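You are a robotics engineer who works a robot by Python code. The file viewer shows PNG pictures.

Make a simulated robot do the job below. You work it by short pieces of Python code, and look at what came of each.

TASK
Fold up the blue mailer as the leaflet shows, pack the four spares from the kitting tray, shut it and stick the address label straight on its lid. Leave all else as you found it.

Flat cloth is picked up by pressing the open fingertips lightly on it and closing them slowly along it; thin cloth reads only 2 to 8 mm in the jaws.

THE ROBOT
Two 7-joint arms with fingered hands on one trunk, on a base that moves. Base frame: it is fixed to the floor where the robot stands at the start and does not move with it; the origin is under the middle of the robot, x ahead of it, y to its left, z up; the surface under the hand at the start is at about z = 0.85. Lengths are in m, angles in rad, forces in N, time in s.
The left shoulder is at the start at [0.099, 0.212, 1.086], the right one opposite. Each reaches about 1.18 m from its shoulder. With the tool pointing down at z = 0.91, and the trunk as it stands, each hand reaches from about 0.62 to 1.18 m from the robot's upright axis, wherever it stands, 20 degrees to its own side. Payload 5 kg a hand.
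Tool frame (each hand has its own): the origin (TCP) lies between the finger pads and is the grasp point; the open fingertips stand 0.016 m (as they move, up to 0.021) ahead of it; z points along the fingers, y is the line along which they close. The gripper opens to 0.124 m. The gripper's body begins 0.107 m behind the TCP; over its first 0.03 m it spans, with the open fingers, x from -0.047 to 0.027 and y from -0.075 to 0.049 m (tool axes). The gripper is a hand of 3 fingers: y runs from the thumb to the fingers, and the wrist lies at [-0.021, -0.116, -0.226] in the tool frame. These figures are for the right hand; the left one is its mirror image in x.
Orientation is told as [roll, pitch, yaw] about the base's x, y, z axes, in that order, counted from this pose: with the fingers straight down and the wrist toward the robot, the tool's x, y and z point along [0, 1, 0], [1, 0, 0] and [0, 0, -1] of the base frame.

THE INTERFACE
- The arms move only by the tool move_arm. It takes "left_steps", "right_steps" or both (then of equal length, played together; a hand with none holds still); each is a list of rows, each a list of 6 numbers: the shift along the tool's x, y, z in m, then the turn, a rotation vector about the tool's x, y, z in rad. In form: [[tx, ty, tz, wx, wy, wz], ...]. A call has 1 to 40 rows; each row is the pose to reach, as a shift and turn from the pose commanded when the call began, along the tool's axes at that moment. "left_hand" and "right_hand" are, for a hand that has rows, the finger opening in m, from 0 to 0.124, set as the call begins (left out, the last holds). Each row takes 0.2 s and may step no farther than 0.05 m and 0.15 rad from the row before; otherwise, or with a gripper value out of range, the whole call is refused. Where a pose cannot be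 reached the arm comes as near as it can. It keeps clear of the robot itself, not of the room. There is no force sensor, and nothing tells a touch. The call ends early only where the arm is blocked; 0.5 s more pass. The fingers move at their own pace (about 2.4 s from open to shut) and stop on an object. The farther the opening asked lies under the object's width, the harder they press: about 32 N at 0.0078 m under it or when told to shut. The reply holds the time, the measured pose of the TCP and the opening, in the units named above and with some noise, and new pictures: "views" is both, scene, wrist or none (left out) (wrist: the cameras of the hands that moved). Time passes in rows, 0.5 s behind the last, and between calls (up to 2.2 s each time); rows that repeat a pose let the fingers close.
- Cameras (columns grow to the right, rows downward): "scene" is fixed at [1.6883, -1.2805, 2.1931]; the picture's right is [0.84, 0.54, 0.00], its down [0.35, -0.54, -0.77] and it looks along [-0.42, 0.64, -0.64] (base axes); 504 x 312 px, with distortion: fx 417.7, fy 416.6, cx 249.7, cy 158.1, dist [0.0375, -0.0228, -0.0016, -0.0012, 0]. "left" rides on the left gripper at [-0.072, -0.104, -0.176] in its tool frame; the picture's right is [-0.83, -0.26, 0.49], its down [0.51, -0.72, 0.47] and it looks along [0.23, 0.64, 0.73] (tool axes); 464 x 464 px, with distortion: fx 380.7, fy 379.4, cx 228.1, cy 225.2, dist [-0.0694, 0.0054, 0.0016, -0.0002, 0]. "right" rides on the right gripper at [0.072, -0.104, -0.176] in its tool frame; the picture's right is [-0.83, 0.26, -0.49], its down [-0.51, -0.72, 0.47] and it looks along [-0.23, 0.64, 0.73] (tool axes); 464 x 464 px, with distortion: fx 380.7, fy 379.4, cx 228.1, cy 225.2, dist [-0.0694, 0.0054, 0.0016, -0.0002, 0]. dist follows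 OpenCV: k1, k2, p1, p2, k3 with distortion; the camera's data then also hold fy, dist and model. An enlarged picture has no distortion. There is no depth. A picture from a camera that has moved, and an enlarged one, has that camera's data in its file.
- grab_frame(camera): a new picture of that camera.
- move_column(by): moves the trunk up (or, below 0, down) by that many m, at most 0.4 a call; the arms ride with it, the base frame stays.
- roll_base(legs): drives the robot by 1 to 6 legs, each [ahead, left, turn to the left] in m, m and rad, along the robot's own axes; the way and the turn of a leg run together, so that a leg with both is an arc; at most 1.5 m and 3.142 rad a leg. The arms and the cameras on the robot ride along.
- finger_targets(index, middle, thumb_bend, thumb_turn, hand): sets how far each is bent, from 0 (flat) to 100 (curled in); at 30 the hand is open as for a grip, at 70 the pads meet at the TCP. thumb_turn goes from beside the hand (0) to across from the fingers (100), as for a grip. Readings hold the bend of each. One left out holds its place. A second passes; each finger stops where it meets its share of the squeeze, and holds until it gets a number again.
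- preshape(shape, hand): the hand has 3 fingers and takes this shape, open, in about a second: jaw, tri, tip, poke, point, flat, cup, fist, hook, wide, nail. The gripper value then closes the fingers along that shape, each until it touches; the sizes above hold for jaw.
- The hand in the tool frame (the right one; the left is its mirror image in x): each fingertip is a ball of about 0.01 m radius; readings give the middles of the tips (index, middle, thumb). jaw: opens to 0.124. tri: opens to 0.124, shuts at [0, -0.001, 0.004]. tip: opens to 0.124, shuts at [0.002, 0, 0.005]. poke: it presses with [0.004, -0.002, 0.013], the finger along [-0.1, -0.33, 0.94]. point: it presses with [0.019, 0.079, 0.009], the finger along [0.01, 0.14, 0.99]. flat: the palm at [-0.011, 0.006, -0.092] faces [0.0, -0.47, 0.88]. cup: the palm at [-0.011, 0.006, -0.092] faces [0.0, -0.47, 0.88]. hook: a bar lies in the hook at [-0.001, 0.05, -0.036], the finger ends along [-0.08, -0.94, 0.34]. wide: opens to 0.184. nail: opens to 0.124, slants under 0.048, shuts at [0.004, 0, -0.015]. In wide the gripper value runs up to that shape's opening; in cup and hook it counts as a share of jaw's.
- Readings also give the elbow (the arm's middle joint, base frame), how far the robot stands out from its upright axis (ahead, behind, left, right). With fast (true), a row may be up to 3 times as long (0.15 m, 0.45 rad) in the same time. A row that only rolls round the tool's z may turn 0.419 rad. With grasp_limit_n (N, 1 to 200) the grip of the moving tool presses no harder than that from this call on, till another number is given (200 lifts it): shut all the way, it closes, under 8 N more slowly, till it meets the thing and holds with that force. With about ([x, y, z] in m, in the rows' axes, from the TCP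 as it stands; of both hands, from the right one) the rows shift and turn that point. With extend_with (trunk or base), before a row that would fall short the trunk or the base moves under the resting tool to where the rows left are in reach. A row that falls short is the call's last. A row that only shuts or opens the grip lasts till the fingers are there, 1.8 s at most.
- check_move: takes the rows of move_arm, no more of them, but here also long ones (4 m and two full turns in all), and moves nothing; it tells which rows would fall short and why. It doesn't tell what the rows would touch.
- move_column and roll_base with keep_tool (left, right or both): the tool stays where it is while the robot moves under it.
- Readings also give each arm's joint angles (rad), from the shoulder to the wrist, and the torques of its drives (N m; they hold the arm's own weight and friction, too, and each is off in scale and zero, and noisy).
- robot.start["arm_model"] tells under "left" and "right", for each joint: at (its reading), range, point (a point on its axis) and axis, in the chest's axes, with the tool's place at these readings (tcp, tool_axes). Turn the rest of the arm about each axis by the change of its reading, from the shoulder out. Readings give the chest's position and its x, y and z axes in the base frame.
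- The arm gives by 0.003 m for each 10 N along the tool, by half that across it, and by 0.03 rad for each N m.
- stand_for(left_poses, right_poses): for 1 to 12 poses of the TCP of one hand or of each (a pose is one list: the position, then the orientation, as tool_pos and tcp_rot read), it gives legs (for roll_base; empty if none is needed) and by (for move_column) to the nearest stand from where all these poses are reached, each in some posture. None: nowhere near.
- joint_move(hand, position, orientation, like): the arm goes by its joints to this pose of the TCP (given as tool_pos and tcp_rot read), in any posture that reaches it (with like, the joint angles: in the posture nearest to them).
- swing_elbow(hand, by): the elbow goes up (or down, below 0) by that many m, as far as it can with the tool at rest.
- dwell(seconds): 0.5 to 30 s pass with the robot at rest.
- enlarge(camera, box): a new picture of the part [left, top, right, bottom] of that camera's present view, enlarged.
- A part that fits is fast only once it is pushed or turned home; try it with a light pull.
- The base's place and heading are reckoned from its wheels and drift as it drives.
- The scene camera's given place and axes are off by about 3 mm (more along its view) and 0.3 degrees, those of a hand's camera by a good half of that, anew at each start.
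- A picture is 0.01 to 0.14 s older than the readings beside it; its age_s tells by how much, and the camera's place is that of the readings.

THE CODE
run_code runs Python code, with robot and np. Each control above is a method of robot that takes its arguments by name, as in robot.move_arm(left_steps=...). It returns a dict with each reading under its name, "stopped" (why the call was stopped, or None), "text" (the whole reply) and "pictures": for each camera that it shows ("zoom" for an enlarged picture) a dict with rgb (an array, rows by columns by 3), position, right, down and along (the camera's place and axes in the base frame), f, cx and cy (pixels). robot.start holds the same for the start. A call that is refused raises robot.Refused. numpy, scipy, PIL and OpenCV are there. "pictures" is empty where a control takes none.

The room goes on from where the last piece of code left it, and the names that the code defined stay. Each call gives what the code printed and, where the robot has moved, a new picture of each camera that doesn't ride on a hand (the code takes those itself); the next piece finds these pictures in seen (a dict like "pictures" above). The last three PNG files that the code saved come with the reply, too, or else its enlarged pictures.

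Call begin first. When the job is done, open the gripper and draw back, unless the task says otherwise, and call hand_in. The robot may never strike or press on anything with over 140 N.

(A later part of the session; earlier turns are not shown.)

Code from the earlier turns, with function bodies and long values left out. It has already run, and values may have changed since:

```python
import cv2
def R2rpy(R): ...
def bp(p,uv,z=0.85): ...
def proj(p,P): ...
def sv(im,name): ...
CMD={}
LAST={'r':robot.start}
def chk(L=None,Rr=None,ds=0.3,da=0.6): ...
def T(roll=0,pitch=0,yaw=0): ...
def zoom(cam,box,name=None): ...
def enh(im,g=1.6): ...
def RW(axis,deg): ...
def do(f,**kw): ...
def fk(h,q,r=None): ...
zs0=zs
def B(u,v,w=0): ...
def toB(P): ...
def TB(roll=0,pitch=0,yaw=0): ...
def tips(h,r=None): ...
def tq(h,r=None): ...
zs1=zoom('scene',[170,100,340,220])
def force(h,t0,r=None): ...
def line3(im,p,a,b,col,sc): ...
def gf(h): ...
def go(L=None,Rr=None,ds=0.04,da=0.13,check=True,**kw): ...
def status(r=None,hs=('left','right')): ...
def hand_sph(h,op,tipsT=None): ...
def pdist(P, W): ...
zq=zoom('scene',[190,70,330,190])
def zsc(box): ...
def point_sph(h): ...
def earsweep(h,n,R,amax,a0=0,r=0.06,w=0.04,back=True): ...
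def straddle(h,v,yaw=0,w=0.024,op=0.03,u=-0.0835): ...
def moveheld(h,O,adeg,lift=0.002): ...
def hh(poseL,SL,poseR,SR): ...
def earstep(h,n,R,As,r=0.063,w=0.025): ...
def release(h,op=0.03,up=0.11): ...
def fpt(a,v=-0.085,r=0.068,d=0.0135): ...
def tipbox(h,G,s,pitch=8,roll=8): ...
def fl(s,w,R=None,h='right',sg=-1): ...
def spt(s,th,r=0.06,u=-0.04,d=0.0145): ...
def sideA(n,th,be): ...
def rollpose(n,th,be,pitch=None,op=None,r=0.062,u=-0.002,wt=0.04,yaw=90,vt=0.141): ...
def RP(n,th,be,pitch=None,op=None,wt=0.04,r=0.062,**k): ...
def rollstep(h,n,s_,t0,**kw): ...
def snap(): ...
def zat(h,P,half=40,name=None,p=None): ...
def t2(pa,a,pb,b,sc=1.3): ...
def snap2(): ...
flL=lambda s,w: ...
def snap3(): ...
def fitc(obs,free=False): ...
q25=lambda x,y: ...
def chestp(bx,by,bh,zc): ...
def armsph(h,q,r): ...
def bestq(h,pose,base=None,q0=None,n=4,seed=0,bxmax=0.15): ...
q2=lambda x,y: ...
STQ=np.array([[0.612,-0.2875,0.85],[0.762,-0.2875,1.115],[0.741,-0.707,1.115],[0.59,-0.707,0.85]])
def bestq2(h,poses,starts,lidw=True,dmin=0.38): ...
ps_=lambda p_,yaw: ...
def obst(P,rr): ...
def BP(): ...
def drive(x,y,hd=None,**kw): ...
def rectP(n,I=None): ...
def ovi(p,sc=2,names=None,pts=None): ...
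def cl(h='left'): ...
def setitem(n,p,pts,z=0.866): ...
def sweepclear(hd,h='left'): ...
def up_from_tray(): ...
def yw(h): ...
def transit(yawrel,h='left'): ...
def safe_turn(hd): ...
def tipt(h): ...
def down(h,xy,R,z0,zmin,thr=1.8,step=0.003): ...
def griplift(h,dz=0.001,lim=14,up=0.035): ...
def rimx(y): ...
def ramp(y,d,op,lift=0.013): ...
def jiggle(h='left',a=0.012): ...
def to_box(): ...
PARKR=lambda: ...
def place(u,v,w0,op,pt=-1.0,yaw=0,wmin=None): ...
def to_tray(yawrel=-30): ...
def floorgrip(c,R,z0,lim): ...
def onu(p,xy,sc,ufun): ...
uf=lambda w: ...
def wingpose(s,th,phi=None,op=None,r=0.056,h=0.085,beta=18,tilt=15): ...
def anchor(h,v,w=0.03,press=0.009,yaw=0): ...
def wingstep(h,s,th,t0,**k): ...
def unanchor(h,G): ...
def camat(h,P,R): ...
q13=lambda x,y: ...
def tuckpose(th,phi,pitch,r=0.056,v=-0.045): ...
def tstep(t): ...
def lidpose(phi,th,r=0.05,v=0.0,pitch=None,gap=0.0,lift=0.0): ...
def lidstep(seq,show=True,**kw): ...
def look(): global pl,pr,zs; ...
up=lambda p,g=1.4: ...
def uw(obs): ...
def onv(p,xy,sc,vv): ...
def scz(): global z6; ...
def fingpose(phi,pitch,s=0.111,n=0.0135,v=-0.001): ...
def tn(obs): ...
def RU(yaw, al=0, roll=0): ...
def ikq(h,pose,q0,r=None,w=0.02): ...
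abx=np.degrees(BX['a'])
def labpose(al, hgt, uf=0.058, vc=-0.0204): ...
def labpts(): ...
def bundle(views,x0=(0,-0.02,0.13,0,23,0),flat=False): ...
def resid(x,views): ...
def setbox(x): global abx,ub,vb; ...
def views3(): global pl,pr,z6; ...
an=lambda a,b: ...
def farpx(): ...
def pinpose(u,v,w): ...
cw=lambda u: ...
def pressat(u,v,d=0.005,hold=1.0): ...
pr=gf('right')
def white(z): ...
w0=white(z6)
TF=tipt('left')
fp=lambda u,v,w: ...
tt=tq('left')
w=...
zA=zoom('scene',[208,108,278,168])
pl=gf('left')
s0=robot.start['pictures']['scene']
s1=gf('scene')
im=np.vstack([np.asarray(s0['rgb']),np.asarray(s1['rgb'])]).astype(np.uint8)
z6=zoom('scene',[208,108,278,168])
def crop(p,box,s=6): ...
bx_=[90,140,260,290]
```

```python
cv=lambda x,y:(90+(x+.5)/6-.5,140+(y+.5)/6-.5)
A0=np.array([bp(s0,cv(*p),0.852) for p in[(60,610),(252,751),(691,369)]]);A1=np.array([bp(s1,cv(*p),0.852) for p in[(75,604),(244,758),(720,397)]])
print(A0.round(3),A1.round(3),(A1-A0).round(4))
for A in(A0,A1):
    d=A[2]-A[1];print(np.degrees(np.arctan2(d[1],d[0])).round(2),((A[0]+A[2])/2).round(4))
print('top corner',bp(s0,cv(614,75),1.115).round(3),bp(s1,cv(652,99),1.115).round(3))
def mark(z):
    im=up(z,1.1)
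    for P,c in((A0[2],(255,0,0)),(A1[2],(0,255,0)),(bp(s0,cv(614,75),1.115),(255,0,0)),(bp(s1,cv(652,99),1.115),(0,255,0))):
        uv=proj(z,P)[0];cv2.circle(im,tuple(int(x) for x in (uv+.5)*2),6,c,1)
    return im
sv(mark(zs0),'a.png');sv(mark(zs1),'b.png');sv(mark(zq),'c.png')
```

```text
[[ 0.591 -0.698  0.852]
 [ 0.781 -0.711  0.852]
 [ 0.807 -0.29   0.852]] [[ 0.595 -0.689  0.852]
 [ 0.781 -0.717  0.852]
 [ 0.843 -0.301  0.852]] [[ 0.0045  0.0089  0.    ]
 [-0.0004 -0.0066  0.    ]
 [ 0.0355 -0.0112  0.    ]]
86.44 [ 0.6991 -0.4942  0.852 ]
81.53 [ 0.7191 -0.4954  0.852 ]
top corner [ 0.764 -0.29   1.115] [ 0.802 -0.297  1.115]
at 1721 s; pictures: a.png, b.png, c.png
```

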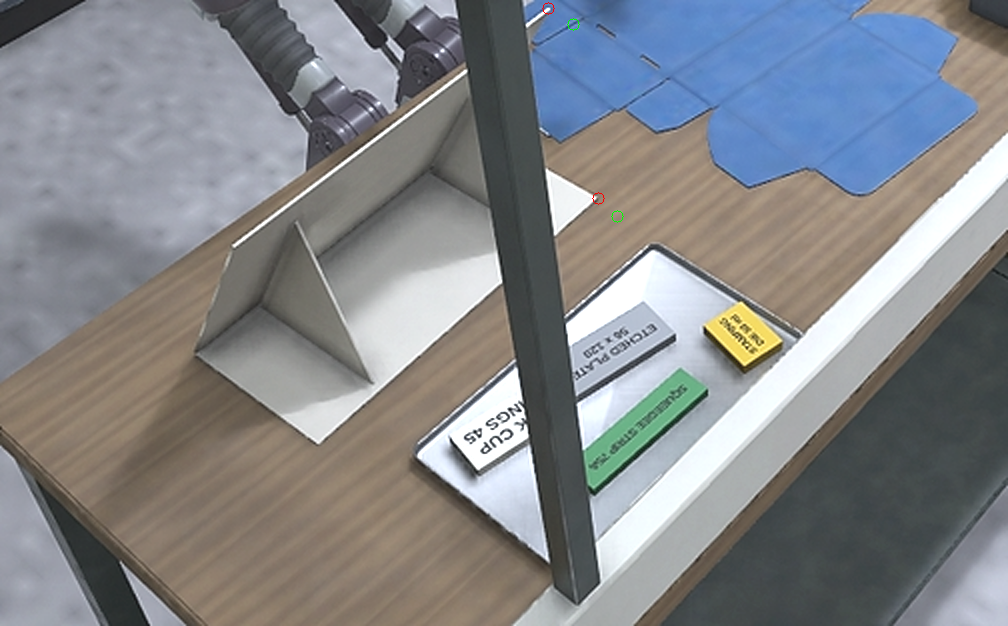

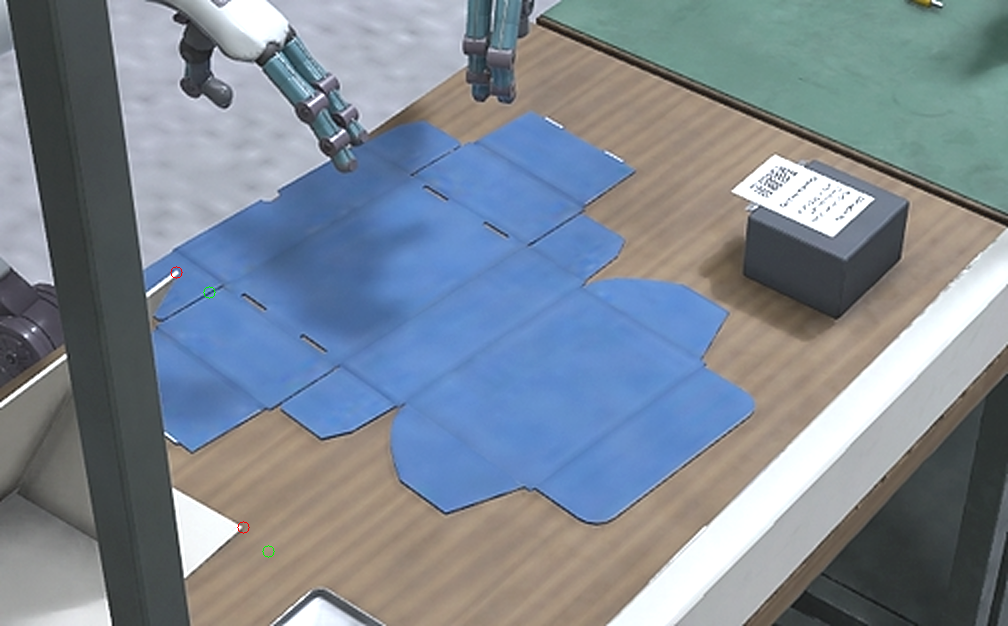

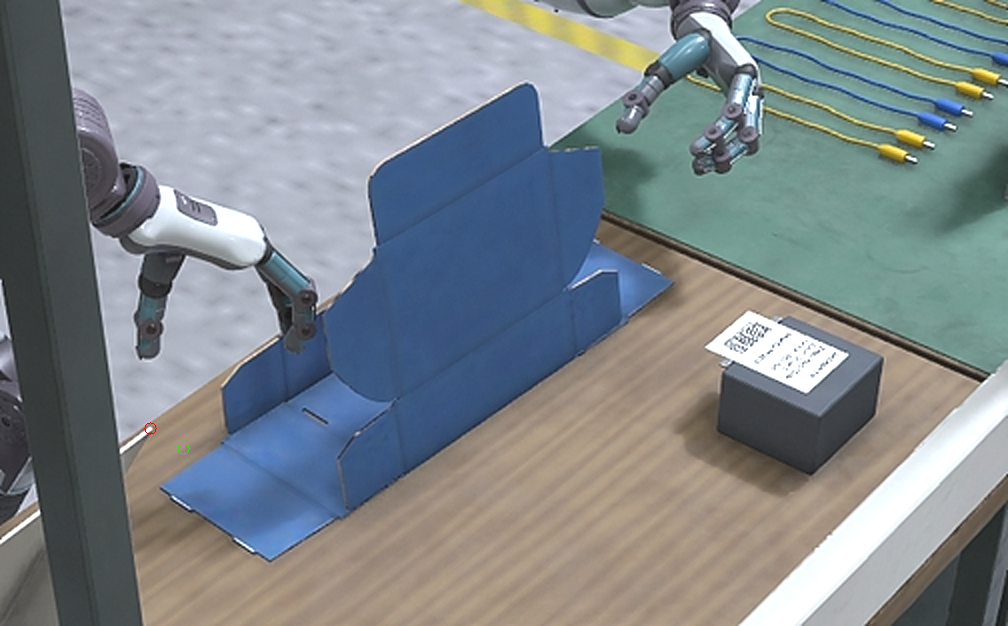

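```python
off=np.array([-0.005,-0.004,0])   # scene camera reads about this much more than the hands
FB=A1[0]+A1[2]-A1[1]+off;TC=bp(s1,cv(652,99),1.115)+off
e_=(A1[2]-A1[1]);e_/=np.linalg.norm(e_);s_=TC-FB;s_-=e_*(s_@e_);Ls=np.linalg.norm(s_);s_/=Ls;nb=np.cross(e_,s_)
STQ=np.array([FB,FB+s_*Ls,FB+s_*Ls-e_*0.421,FB-e_*0.421]);print(STQ.round(3),s_.round(3),nb.round(3))
def edgepose(gam,sl=0.14,ins=0.018,back=0.0):
    g=np.radians(gam);z=-e_*np.cos(g)-s_*np.sin(g);R=np.c_[np.cross(nb,z),nb,z]
    return (FB+s_*sl-e_*ins-z*back,R)
for h,q0 in(('left',[2.0,0.1,-1.3,1.0,1.2,-1.0,0.0]),('right',[2.0,0.9,-1.2,1.8,0.3,-1.6,1.8])):
  for gam in(15,30,45):
    P=edgepose(gam);q,e=ikq(h,P,q0);Pp,rr,_,_=armsph(h,q,LAST['r'])
    print(h,gam,q.round(2),'%.4f'%e,'arm-stand %.3f'%(pdist(Pp[:-3],STQ)-rr[:-3]).min(),{k:round(float(v),3) for k,v in obst(Pp,rr).items()},fk(h,q)[2][3].round(2),fk(h,q)[2][5].round(2))
```

```text
[[ 0.652 -0.277  0.852]
 [ 0.797 -0.299  1.115]
 [ 0.735 -0.715  1.115]
 [ 0.59  -0.694  0.852]] [ 0.481 -0.072  0.874] [ 0.864 -0.129 -0.487]
left 15 [ 1.54 -0.36 -1.04  1.04  1.08 -0.81  1.46] 0.0001 arm-stand 0.099 {'stand': 0.053, 'post': 0.59, 'rail': 0.399, 'lid': 0.064, 'table': 0.108} [0.39 0.26 0.98] [ 0.67 -0.07  1.06]
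left 30 [ 1.76 -0.39 -1.2   0.9   1.3  -0.91  1.35] 0.0000 arm-stand 0.089 {'stand': 0.049, 'post': 0.57, 'rail': 0.389, 'lid': 0.111, 'table': 0.153} [0.42 0.25 1.06] [ 0.69 -0.09  1.11]
left 45 [ 2.03 -0.39 -1.57  0.86  1.68 -0.85  1.28] 0.0109 arm-stand 0.090 {'stand': 0.048, 'post': 0.567, 'rail': 0.396, 'lid': 0.156, 'table': 0.18} [0.44 0.25 1.16] [ 0.69 -0.11  1.15]
right 15 [ 2.04  1.13 -1.69  1.79  0.55 -1.94  0.13] 0.0000 arm-stand 0.090 {'stand': 0.053, 'post': 0.59, 'rail': 0.4, 'lid': 0.084, 'table': 0.16} [ 0.38 -0.4   1.18] [ 0.69 -0.09  1.1 ]
right 30 [ 2.    1.16 -1.54  1.74  0.73 -1.91  0.22] 0.0000 arm-stand 0.072 {'stand': 0.049, 'post': 0.57, 'rail': 0.389, 'lid': 0.114, 'table': 0.189} [ 0.37 -0.41  1.17] [ 0.71 -0.12  1.15]
right 45 [ 1.96  1.19 -1.4   1.68  0.89 -1.86  0.3 ] 0.0000 arm-stand 0.048 {'stand': 0.03, 'post': 0.546, 'rail': 0.382, 'lid': 0.158, 'table': 0.213} [ 0.36 -0.42  1.17] [ 0.72 -0.16  1.18]
at 1721 s; pictures: none, as the robot has not moved
```

```python
go(Rr=[(np.array([0.70,0.04,1.21]),RU(5,25))],rh=0.04,ds=0.03,quiet=True)
Pp0=edgepose(22,back=0.12);Pp0=(Pp0[0]+[0,0.07,0.12],Pp0[1]);q,e=ikq('right',Pp0,[2.1,1.1,-1.5,1.8,0.7,-1.9,0.2]);print(Pp0[0],q.round(2),e)
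for t in np.linspace(0,1,6):
    qq=np.array(LAST['r']['right_joint angles'])*(1-t)+q*t;Pp,rr,tcp,_=armsph('right',qq,LAST['r']);print(tcp.round(2),{k:round(float(v),3) for k,v in obst(Pp,rr).items() if k in('stand','lid')},'tcp-stand %.3f'%pdist(tcp[None],STQ)[0])
```

```text
[ 0.7551 -0.1283  1.1336] [ 2.56  0.75 -2.04  1.62  1.08 -2.    0.3 ] 2.8069160155392578e-05
[0.7  0.04 1.21] {'stand': 0.328, 'lid': 0.316} tcp-stand 0.368
[ 0.72 -0.    1.18] {'stand': 0.323, 'lid': 0.285} tcp-stand 0.315
[ 0.73 -0.04  1.16] {'stand': 0.301, 'lid': 0.257} tcp-stand 0.271
[ 0.74 -0.07  1.15] {'stand': 0.276, 'lid': 0.235} tcp-stand 0.235
[ 0.74 -0.1   1.14] {'stand': 0.256, 'lid': 0.216} tcp-stand 0.205
[ 0.76 -0.13  1.13] {'stand': 0.236, 'lid': 0.207} tcp-stand 0.176
at 1723 s; pictures: scene
```

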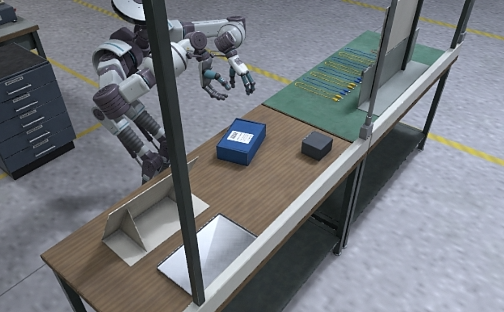

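```python
def ep(back=0.0,d=(0,0,0)):
    p,R=edgepose(25);R=RW([0,0,1],18)@R;return (p+e_*back+np.array(d),R)
qprev=[2.1,1.0,-1.5,1.8,0.7,-1.7,0.2];QS=[]
for P in [ep(0.17,(0,0,0.15)),ep(0.11,(0,0,0.05)),ep(0.06),ep(0),ep(0,(-0.055,0.008,0))]:
    q,e=ikq('right',P,qprev);qprev=q;QS.append(q);Pp,rr,_,_=armsph('right',q,LAST['r'])
    S=hand_sph('right',0.04);Ph=np.array([P[0]+P[1]@s[1] for s in S]);dh=pdist(Ph,STQ)-np.array([s[2] for s in S]);k=np.argmin(dh)
    print(P[0].round(3),q.round(2),'%.4f'%e,'arm-stand %.3f'%(pdist(Pp[:-3],STQ)-rr[:-3]).min(),'box %.3f'%obst(Pp,rr)['lid'],'hand',S[k][0],'%.3f'%dh[k])
P=ep(0.17,(0,0,0.15))
r=do('joint_move',hand='right',position=[float(x) for x in P[0]],orientation=[float(x) for x in R2rpy(P[1])],like=[float(x) for x in QS[0]]);CMD['right']=P;status(hs=('right',))
chk(Rr=[ep(0.11,(0,0,0.05)),ep(0.06),ep(0),ep(0,(-0.055,0.008,0))])
```

```text
[ 0.742 -0.137  1.124] [ 2.31  0.94 -1.65  1.85  0.81 -2.    0.05] 0.0000 arm-stand 0.264 box 0.204 hand midT 0.146
[ 0.733 -0.196  1.024] [ 2.2   1.06 -1.72  1.91  0.72 -1.87  0.11] 0.0000 arm-stand 0.194 box 0.118 hand midT 0.081
[ 0.726 -0.246  0.974] [ 2.15  1.15 -1.76  1.92  0.66 -1.77  0.13] 0.0000 arm-stand 0.139 box 0.100 hand thT 0.031
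[ 0.717 -0.305  0.974] [ 2.16  1.26 -1.77  1.93  0.63 -1.7   0.06] 0.0000 arm-stand 0.090 box 0.137 hand idxT 0.018
[ 0.662 -0.297  0.974] [ 2.16  1.32 -1.77  2.08  0.62 -1.77  0.11] 0.0000 arm-stand 0.127 box 0.144 hand mid2 -0.006
right pos [ 0.7416 -0.137   1.1241] rpy [-1.135  0.508  0.166] open 0.0396 err [-0.4971  0.0096 -0.1965] ang 0.001 q [2.238, 0.939, -1.569, 1.843, 0.77, -2.021, 0.028] elb [0.4447, -0.3332, 1.2385]
  clearance (table,stand) [('right', 0.33, 0.235)]
every row is in reach
right fingertips at the last pose, as now bent (base frame): [[0.682, -0.295, 0.951], [0.695, -0.303, 0.971], [0.635, -0.305, 0.988]]
at 1727 s; pictures: scene
```

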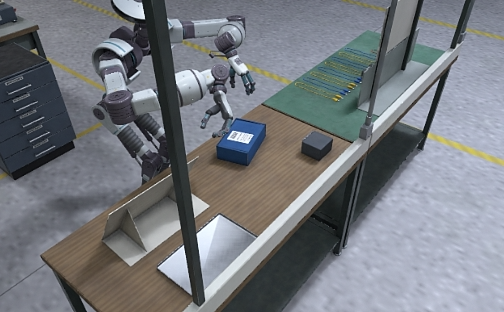

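```python
go(Rr=[ep(0.11,(0,0,0.05)),ep(0.065)],ds=0.02)
def stview():
    global pr,zS
    pr=gf('right');im=up(pr,1.1)
    for i in range(4):line3(im,pr,STQ[i],STQ[(i+1)%4],(255,0,0),2)
    sv(im,'a.png');zS=zoom('scene',[90,125,270,285]);im=up(zS,1.0)
    for P in(*A0,bp(s0,cv(614,75),1.115)):
        uv=proj(zS,P)[0];cv2.circle(im,tuple(int(x) for x in (uv+.5)*2),6,(255,0,0),1)
    sv(im,'b.png')
stview()
```

```text
right pos [ 0.7254 -0.2413  0.9754] rpy [-1.135  0.508  0.165] open 0.0396 err [-1.2234 -0.4368  1.1035] ang 0.001 q [2.025, 1.141, -1.618, 1.913, 0.613, -1.803, 0.091] elb [0.3805, -0.4023, 1.1754]
  clearance (table,stand) [('right', 0.185, 0.153)]
at 1729 s; pictures: scene, a.png, b.png
```

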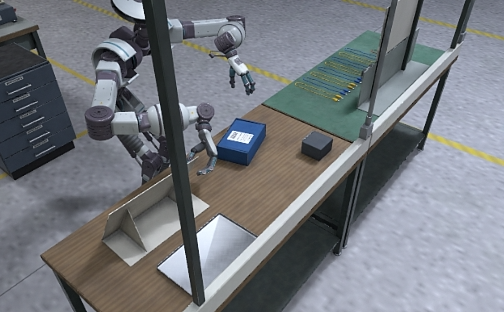

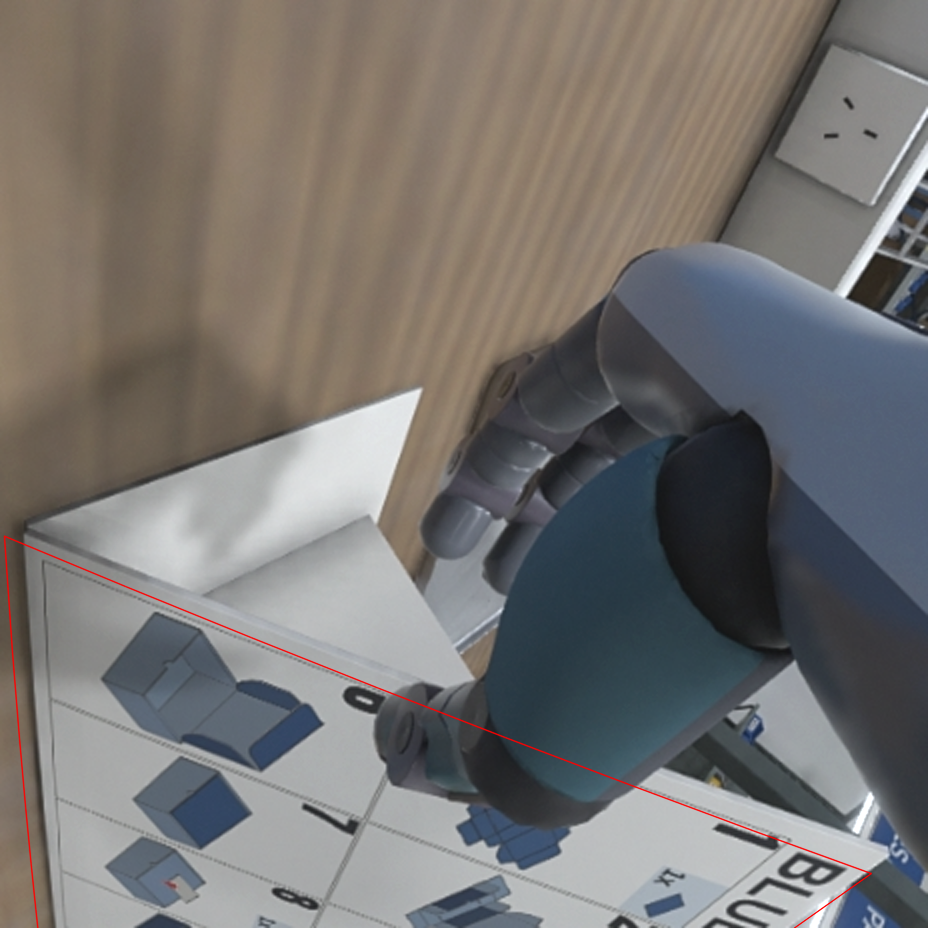

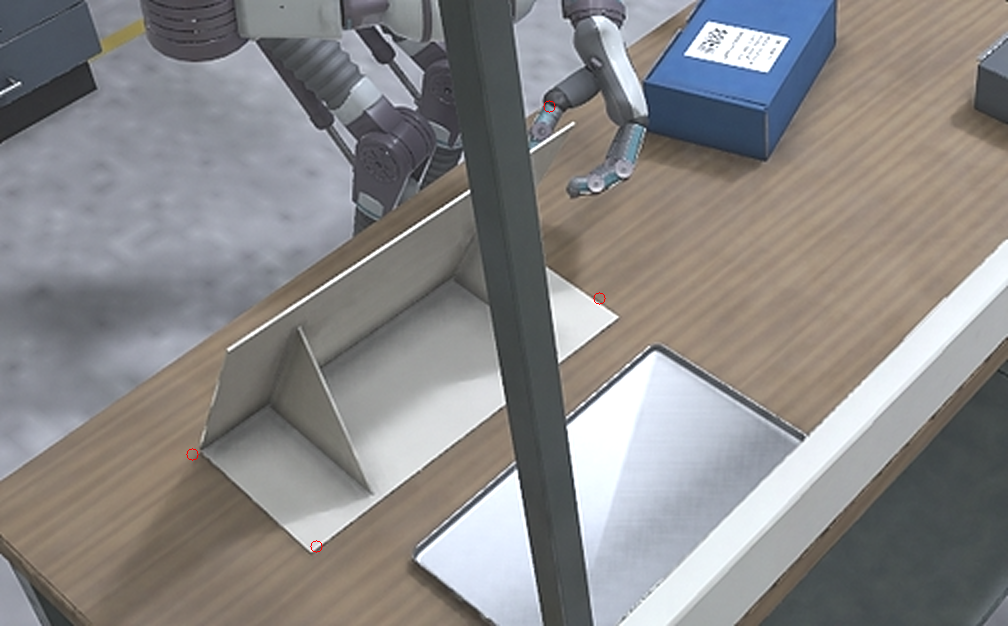

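```python
go(Rr=[ep(0.03,(0.006,0,0)),ep(-0.003,(0.006,0,0))],ds=0.008,quiet=True)
go(Rr=[ep(-0.003,(-0.018,0.002,0)),ep(-0.003,(-0.036,0.005,0))],ds=0.003)
stview()
```

```text
right pos [ 0.6811 -0.3049  0.9727] rpy [-1.135  0.508  0.166] open 0.0401 err [ 0.4976 -1.7793 -1.5965] ang 0.001 q [1.981, 1.309, -1.583, 2.026, 0.586, -1.759, 0.059] elb [0.3164, -0.4524, 1.1793]
  clearance (table,stand) [('right', 0.184, 0.117)]
at 1735 s; pictures: scene, a.png, b.png
```

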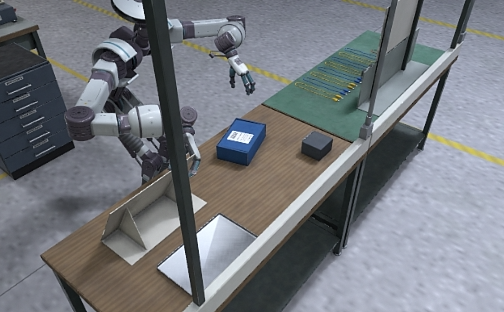

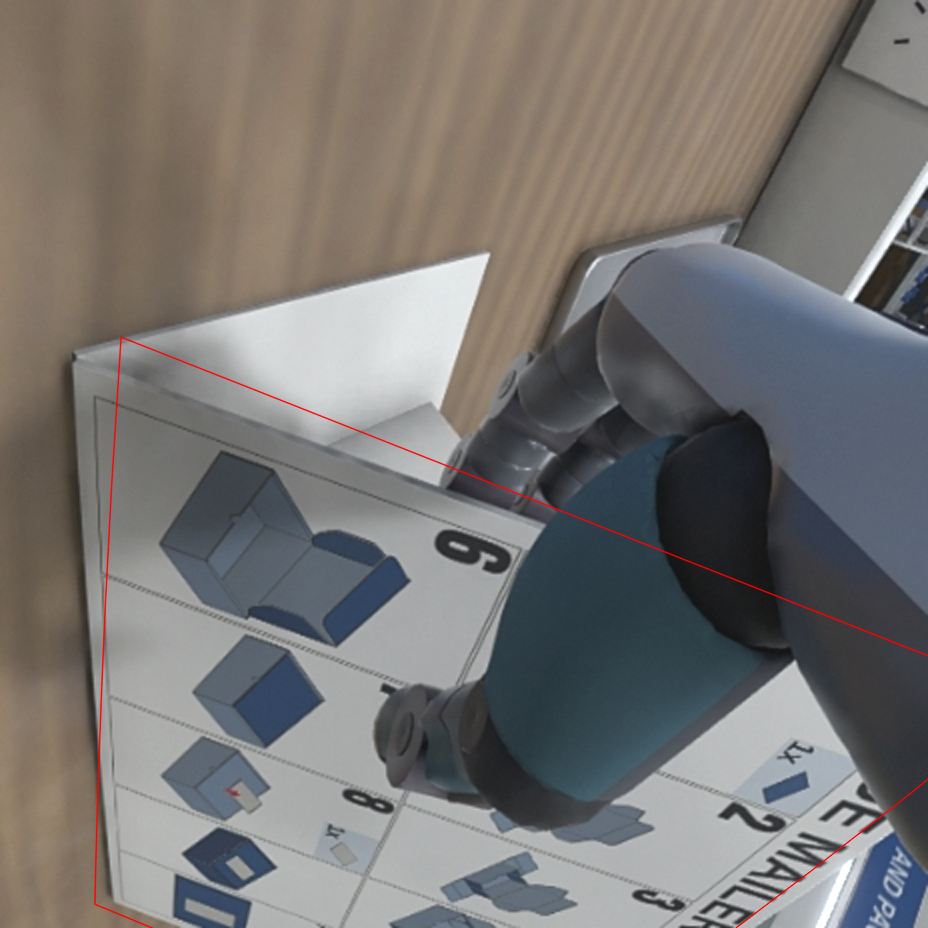

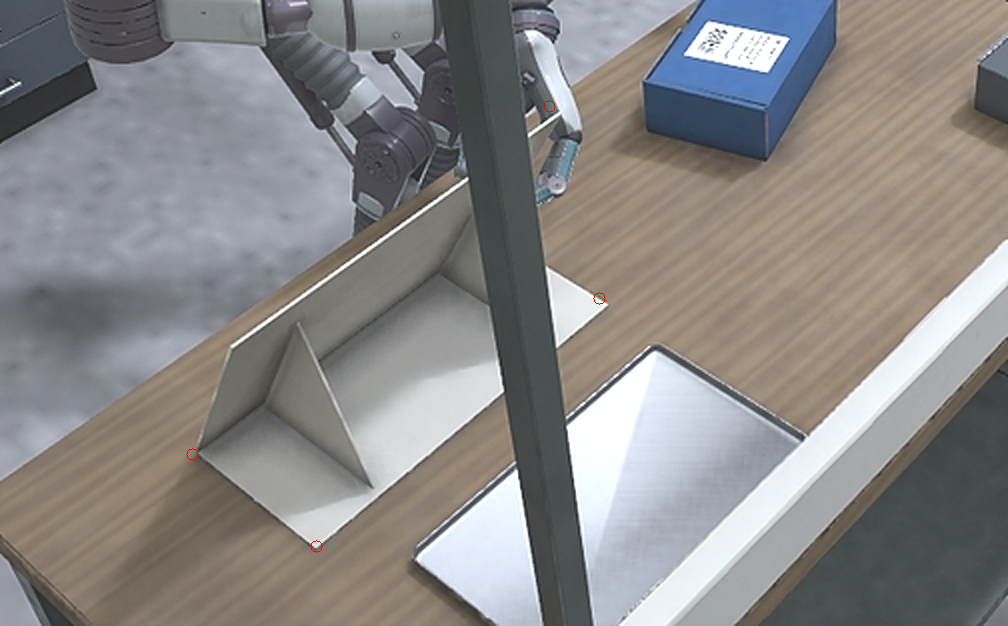

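```python
go(Rr=[ep(-0.003,(-0.0505,0.007,0))],ds=0.003,quiet=True)
go(Rr=[ep(-0.003,(-0.033,0.007,0)),ep(0.03,(-0.035,0.007,0)),ep(0.07,(-0.035,0.007,0))],ds=0.006,quiet=True)
go(Rr=[ep(0.12,(-0.035,0,0.06)),(np.array([0.66,-0.10,1.16]),T(0,-15,-20))],ds=0.02)
stview()
s2_=gf('scene');sv(enh(crop(s2_,bx_),1.2),'c.png')
```

```text
right pos [ 0.6606 -0.0995  1.16  ] rpy [-0.002 -0.259 -0.349] open 0.0401 err [0.6 0.5 0. ] ang 0.003 q [2.009, 1.272, -1.07, 2.267, 0.885, -1.792, 1.319] elb [0.3271, -0.4429, 1.197]
  clearance (table,stand) [('right', 0.319, 0.314)]
at 1744 s; pictures: scene, a.png, b.png, c.png
```

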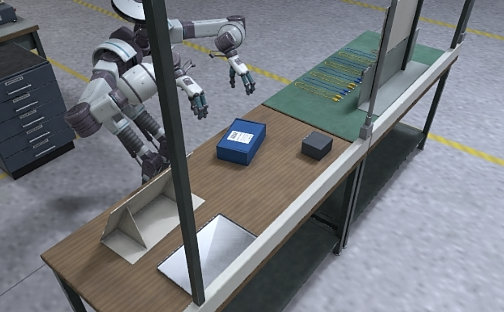

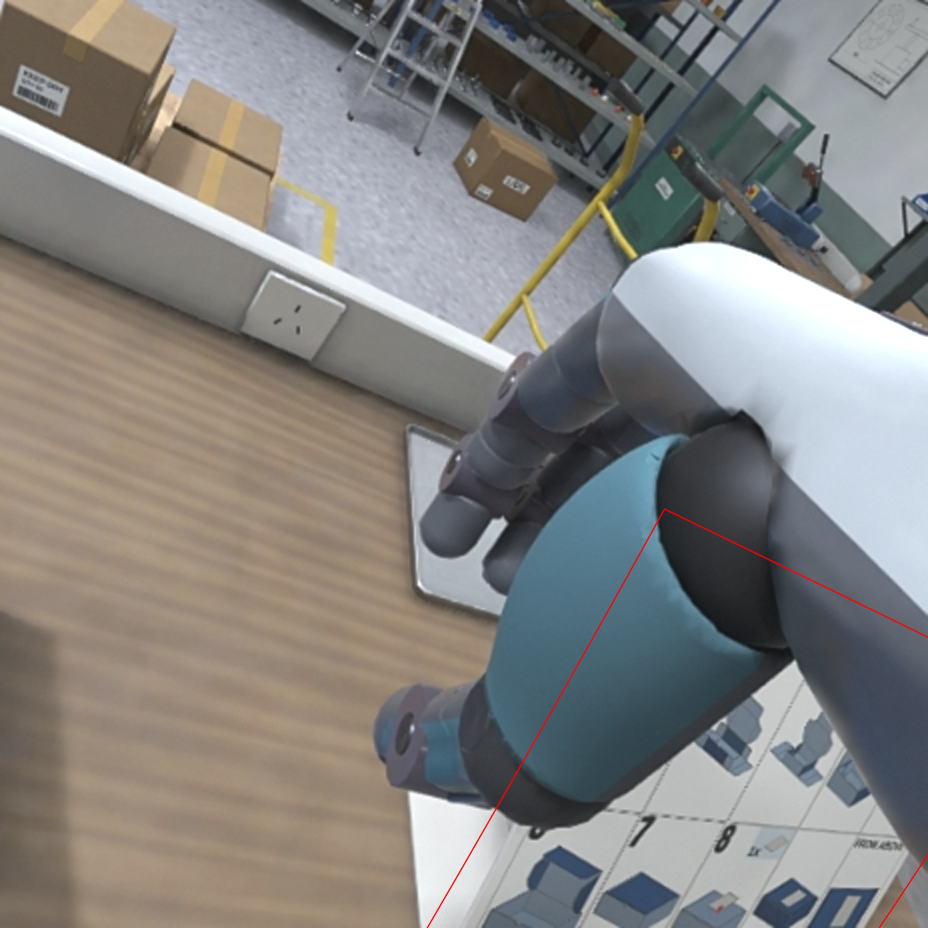

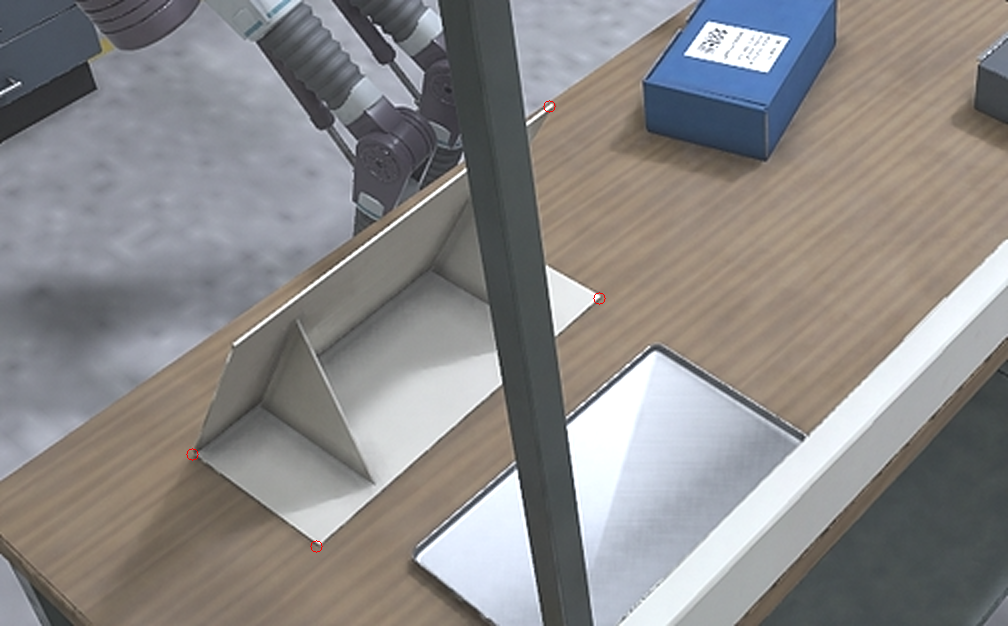

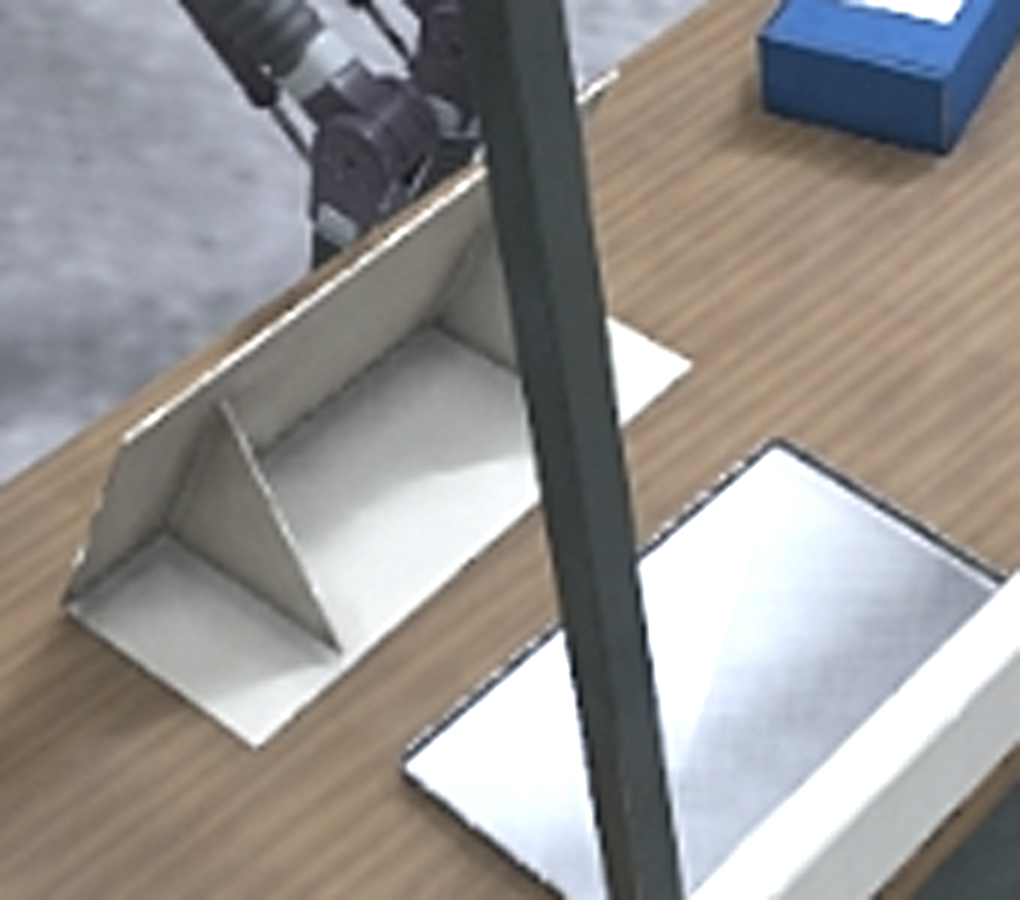

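```python
go(L=[(np.array([0.56,0.40,1.15]),T(0,-5,-5))],Rr=[(np.array([0.64,-0.09,1.19]),T(0,-20,5))],lh=0.11,rh=0.11,ds=0.03)
do('dwell',seconds=5)
s2_=gf('scene');im=np.vstack([np.asarray(s0['rgb']),np.asarray(s2_['rgb'])]).astype(np.uint8);sv(cv2.resize(im,None,fx=2,fy=2,interpolation=cv2.INTER_CUBIC),'b.png')
z6=zoom('scene',[208,108,278,168]); sv(up(z6,1.2),'c.png'); print(w0, white(z6))
```

```text
left pos [0.5607 0.4004 1.15  ] rpy [-0.001 -0.093 -0.087] open 0.1079 err [0.7 0.4 0. ] ang 0.006 q [2.108, 0.915, -1.171, 2.189, 1.211, -1.466, 0.941] elb [0.2089, 0.7915, 1.2132]
right pos [ 0.6395 -0.0902  1.1903] rpy [ 0.001 -0.355  0.084] open 0.111 err [-0.5 -0.2  0.3] ang 0.007 q [2.046, 1.464, -1.068, 2.323, 1.044, -1.339, 0.998] elb [0.2481, -0.4845, 1.2112]
  clearance (table,stand) [('left', 0.423, 0.752), ('right', 0.37, 0.322)]
[237.5 150.6 168.  306.  118.  184. ] [237.4 150.6 168.  306.  117.  184. ]
at 1751 s; pictures: scene, b.png, c.png
```

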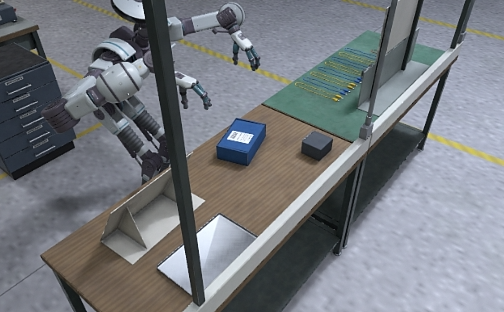

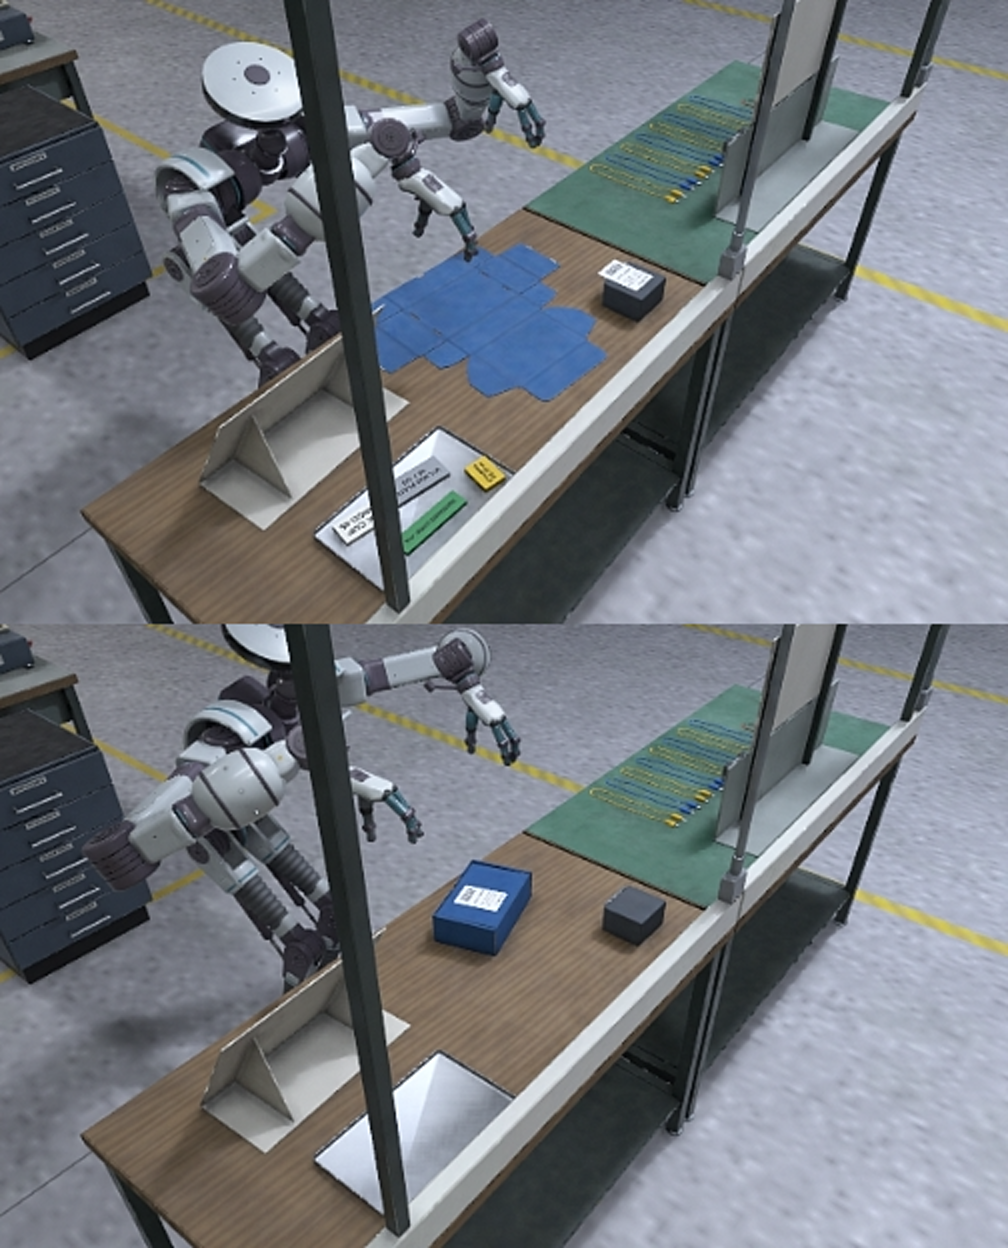

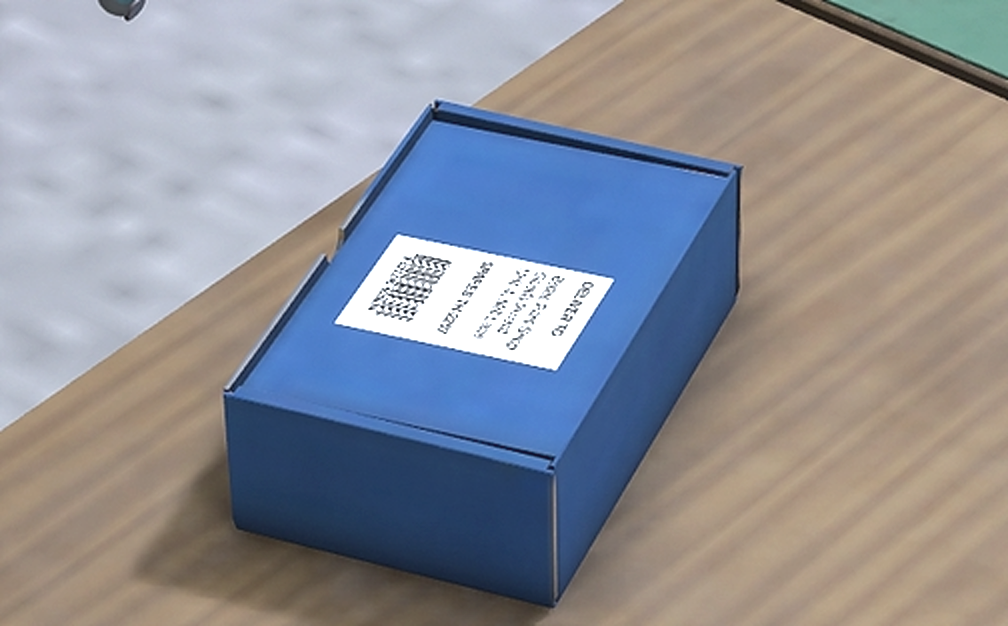

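Request:
hand_in()

```text
Handed in.
```

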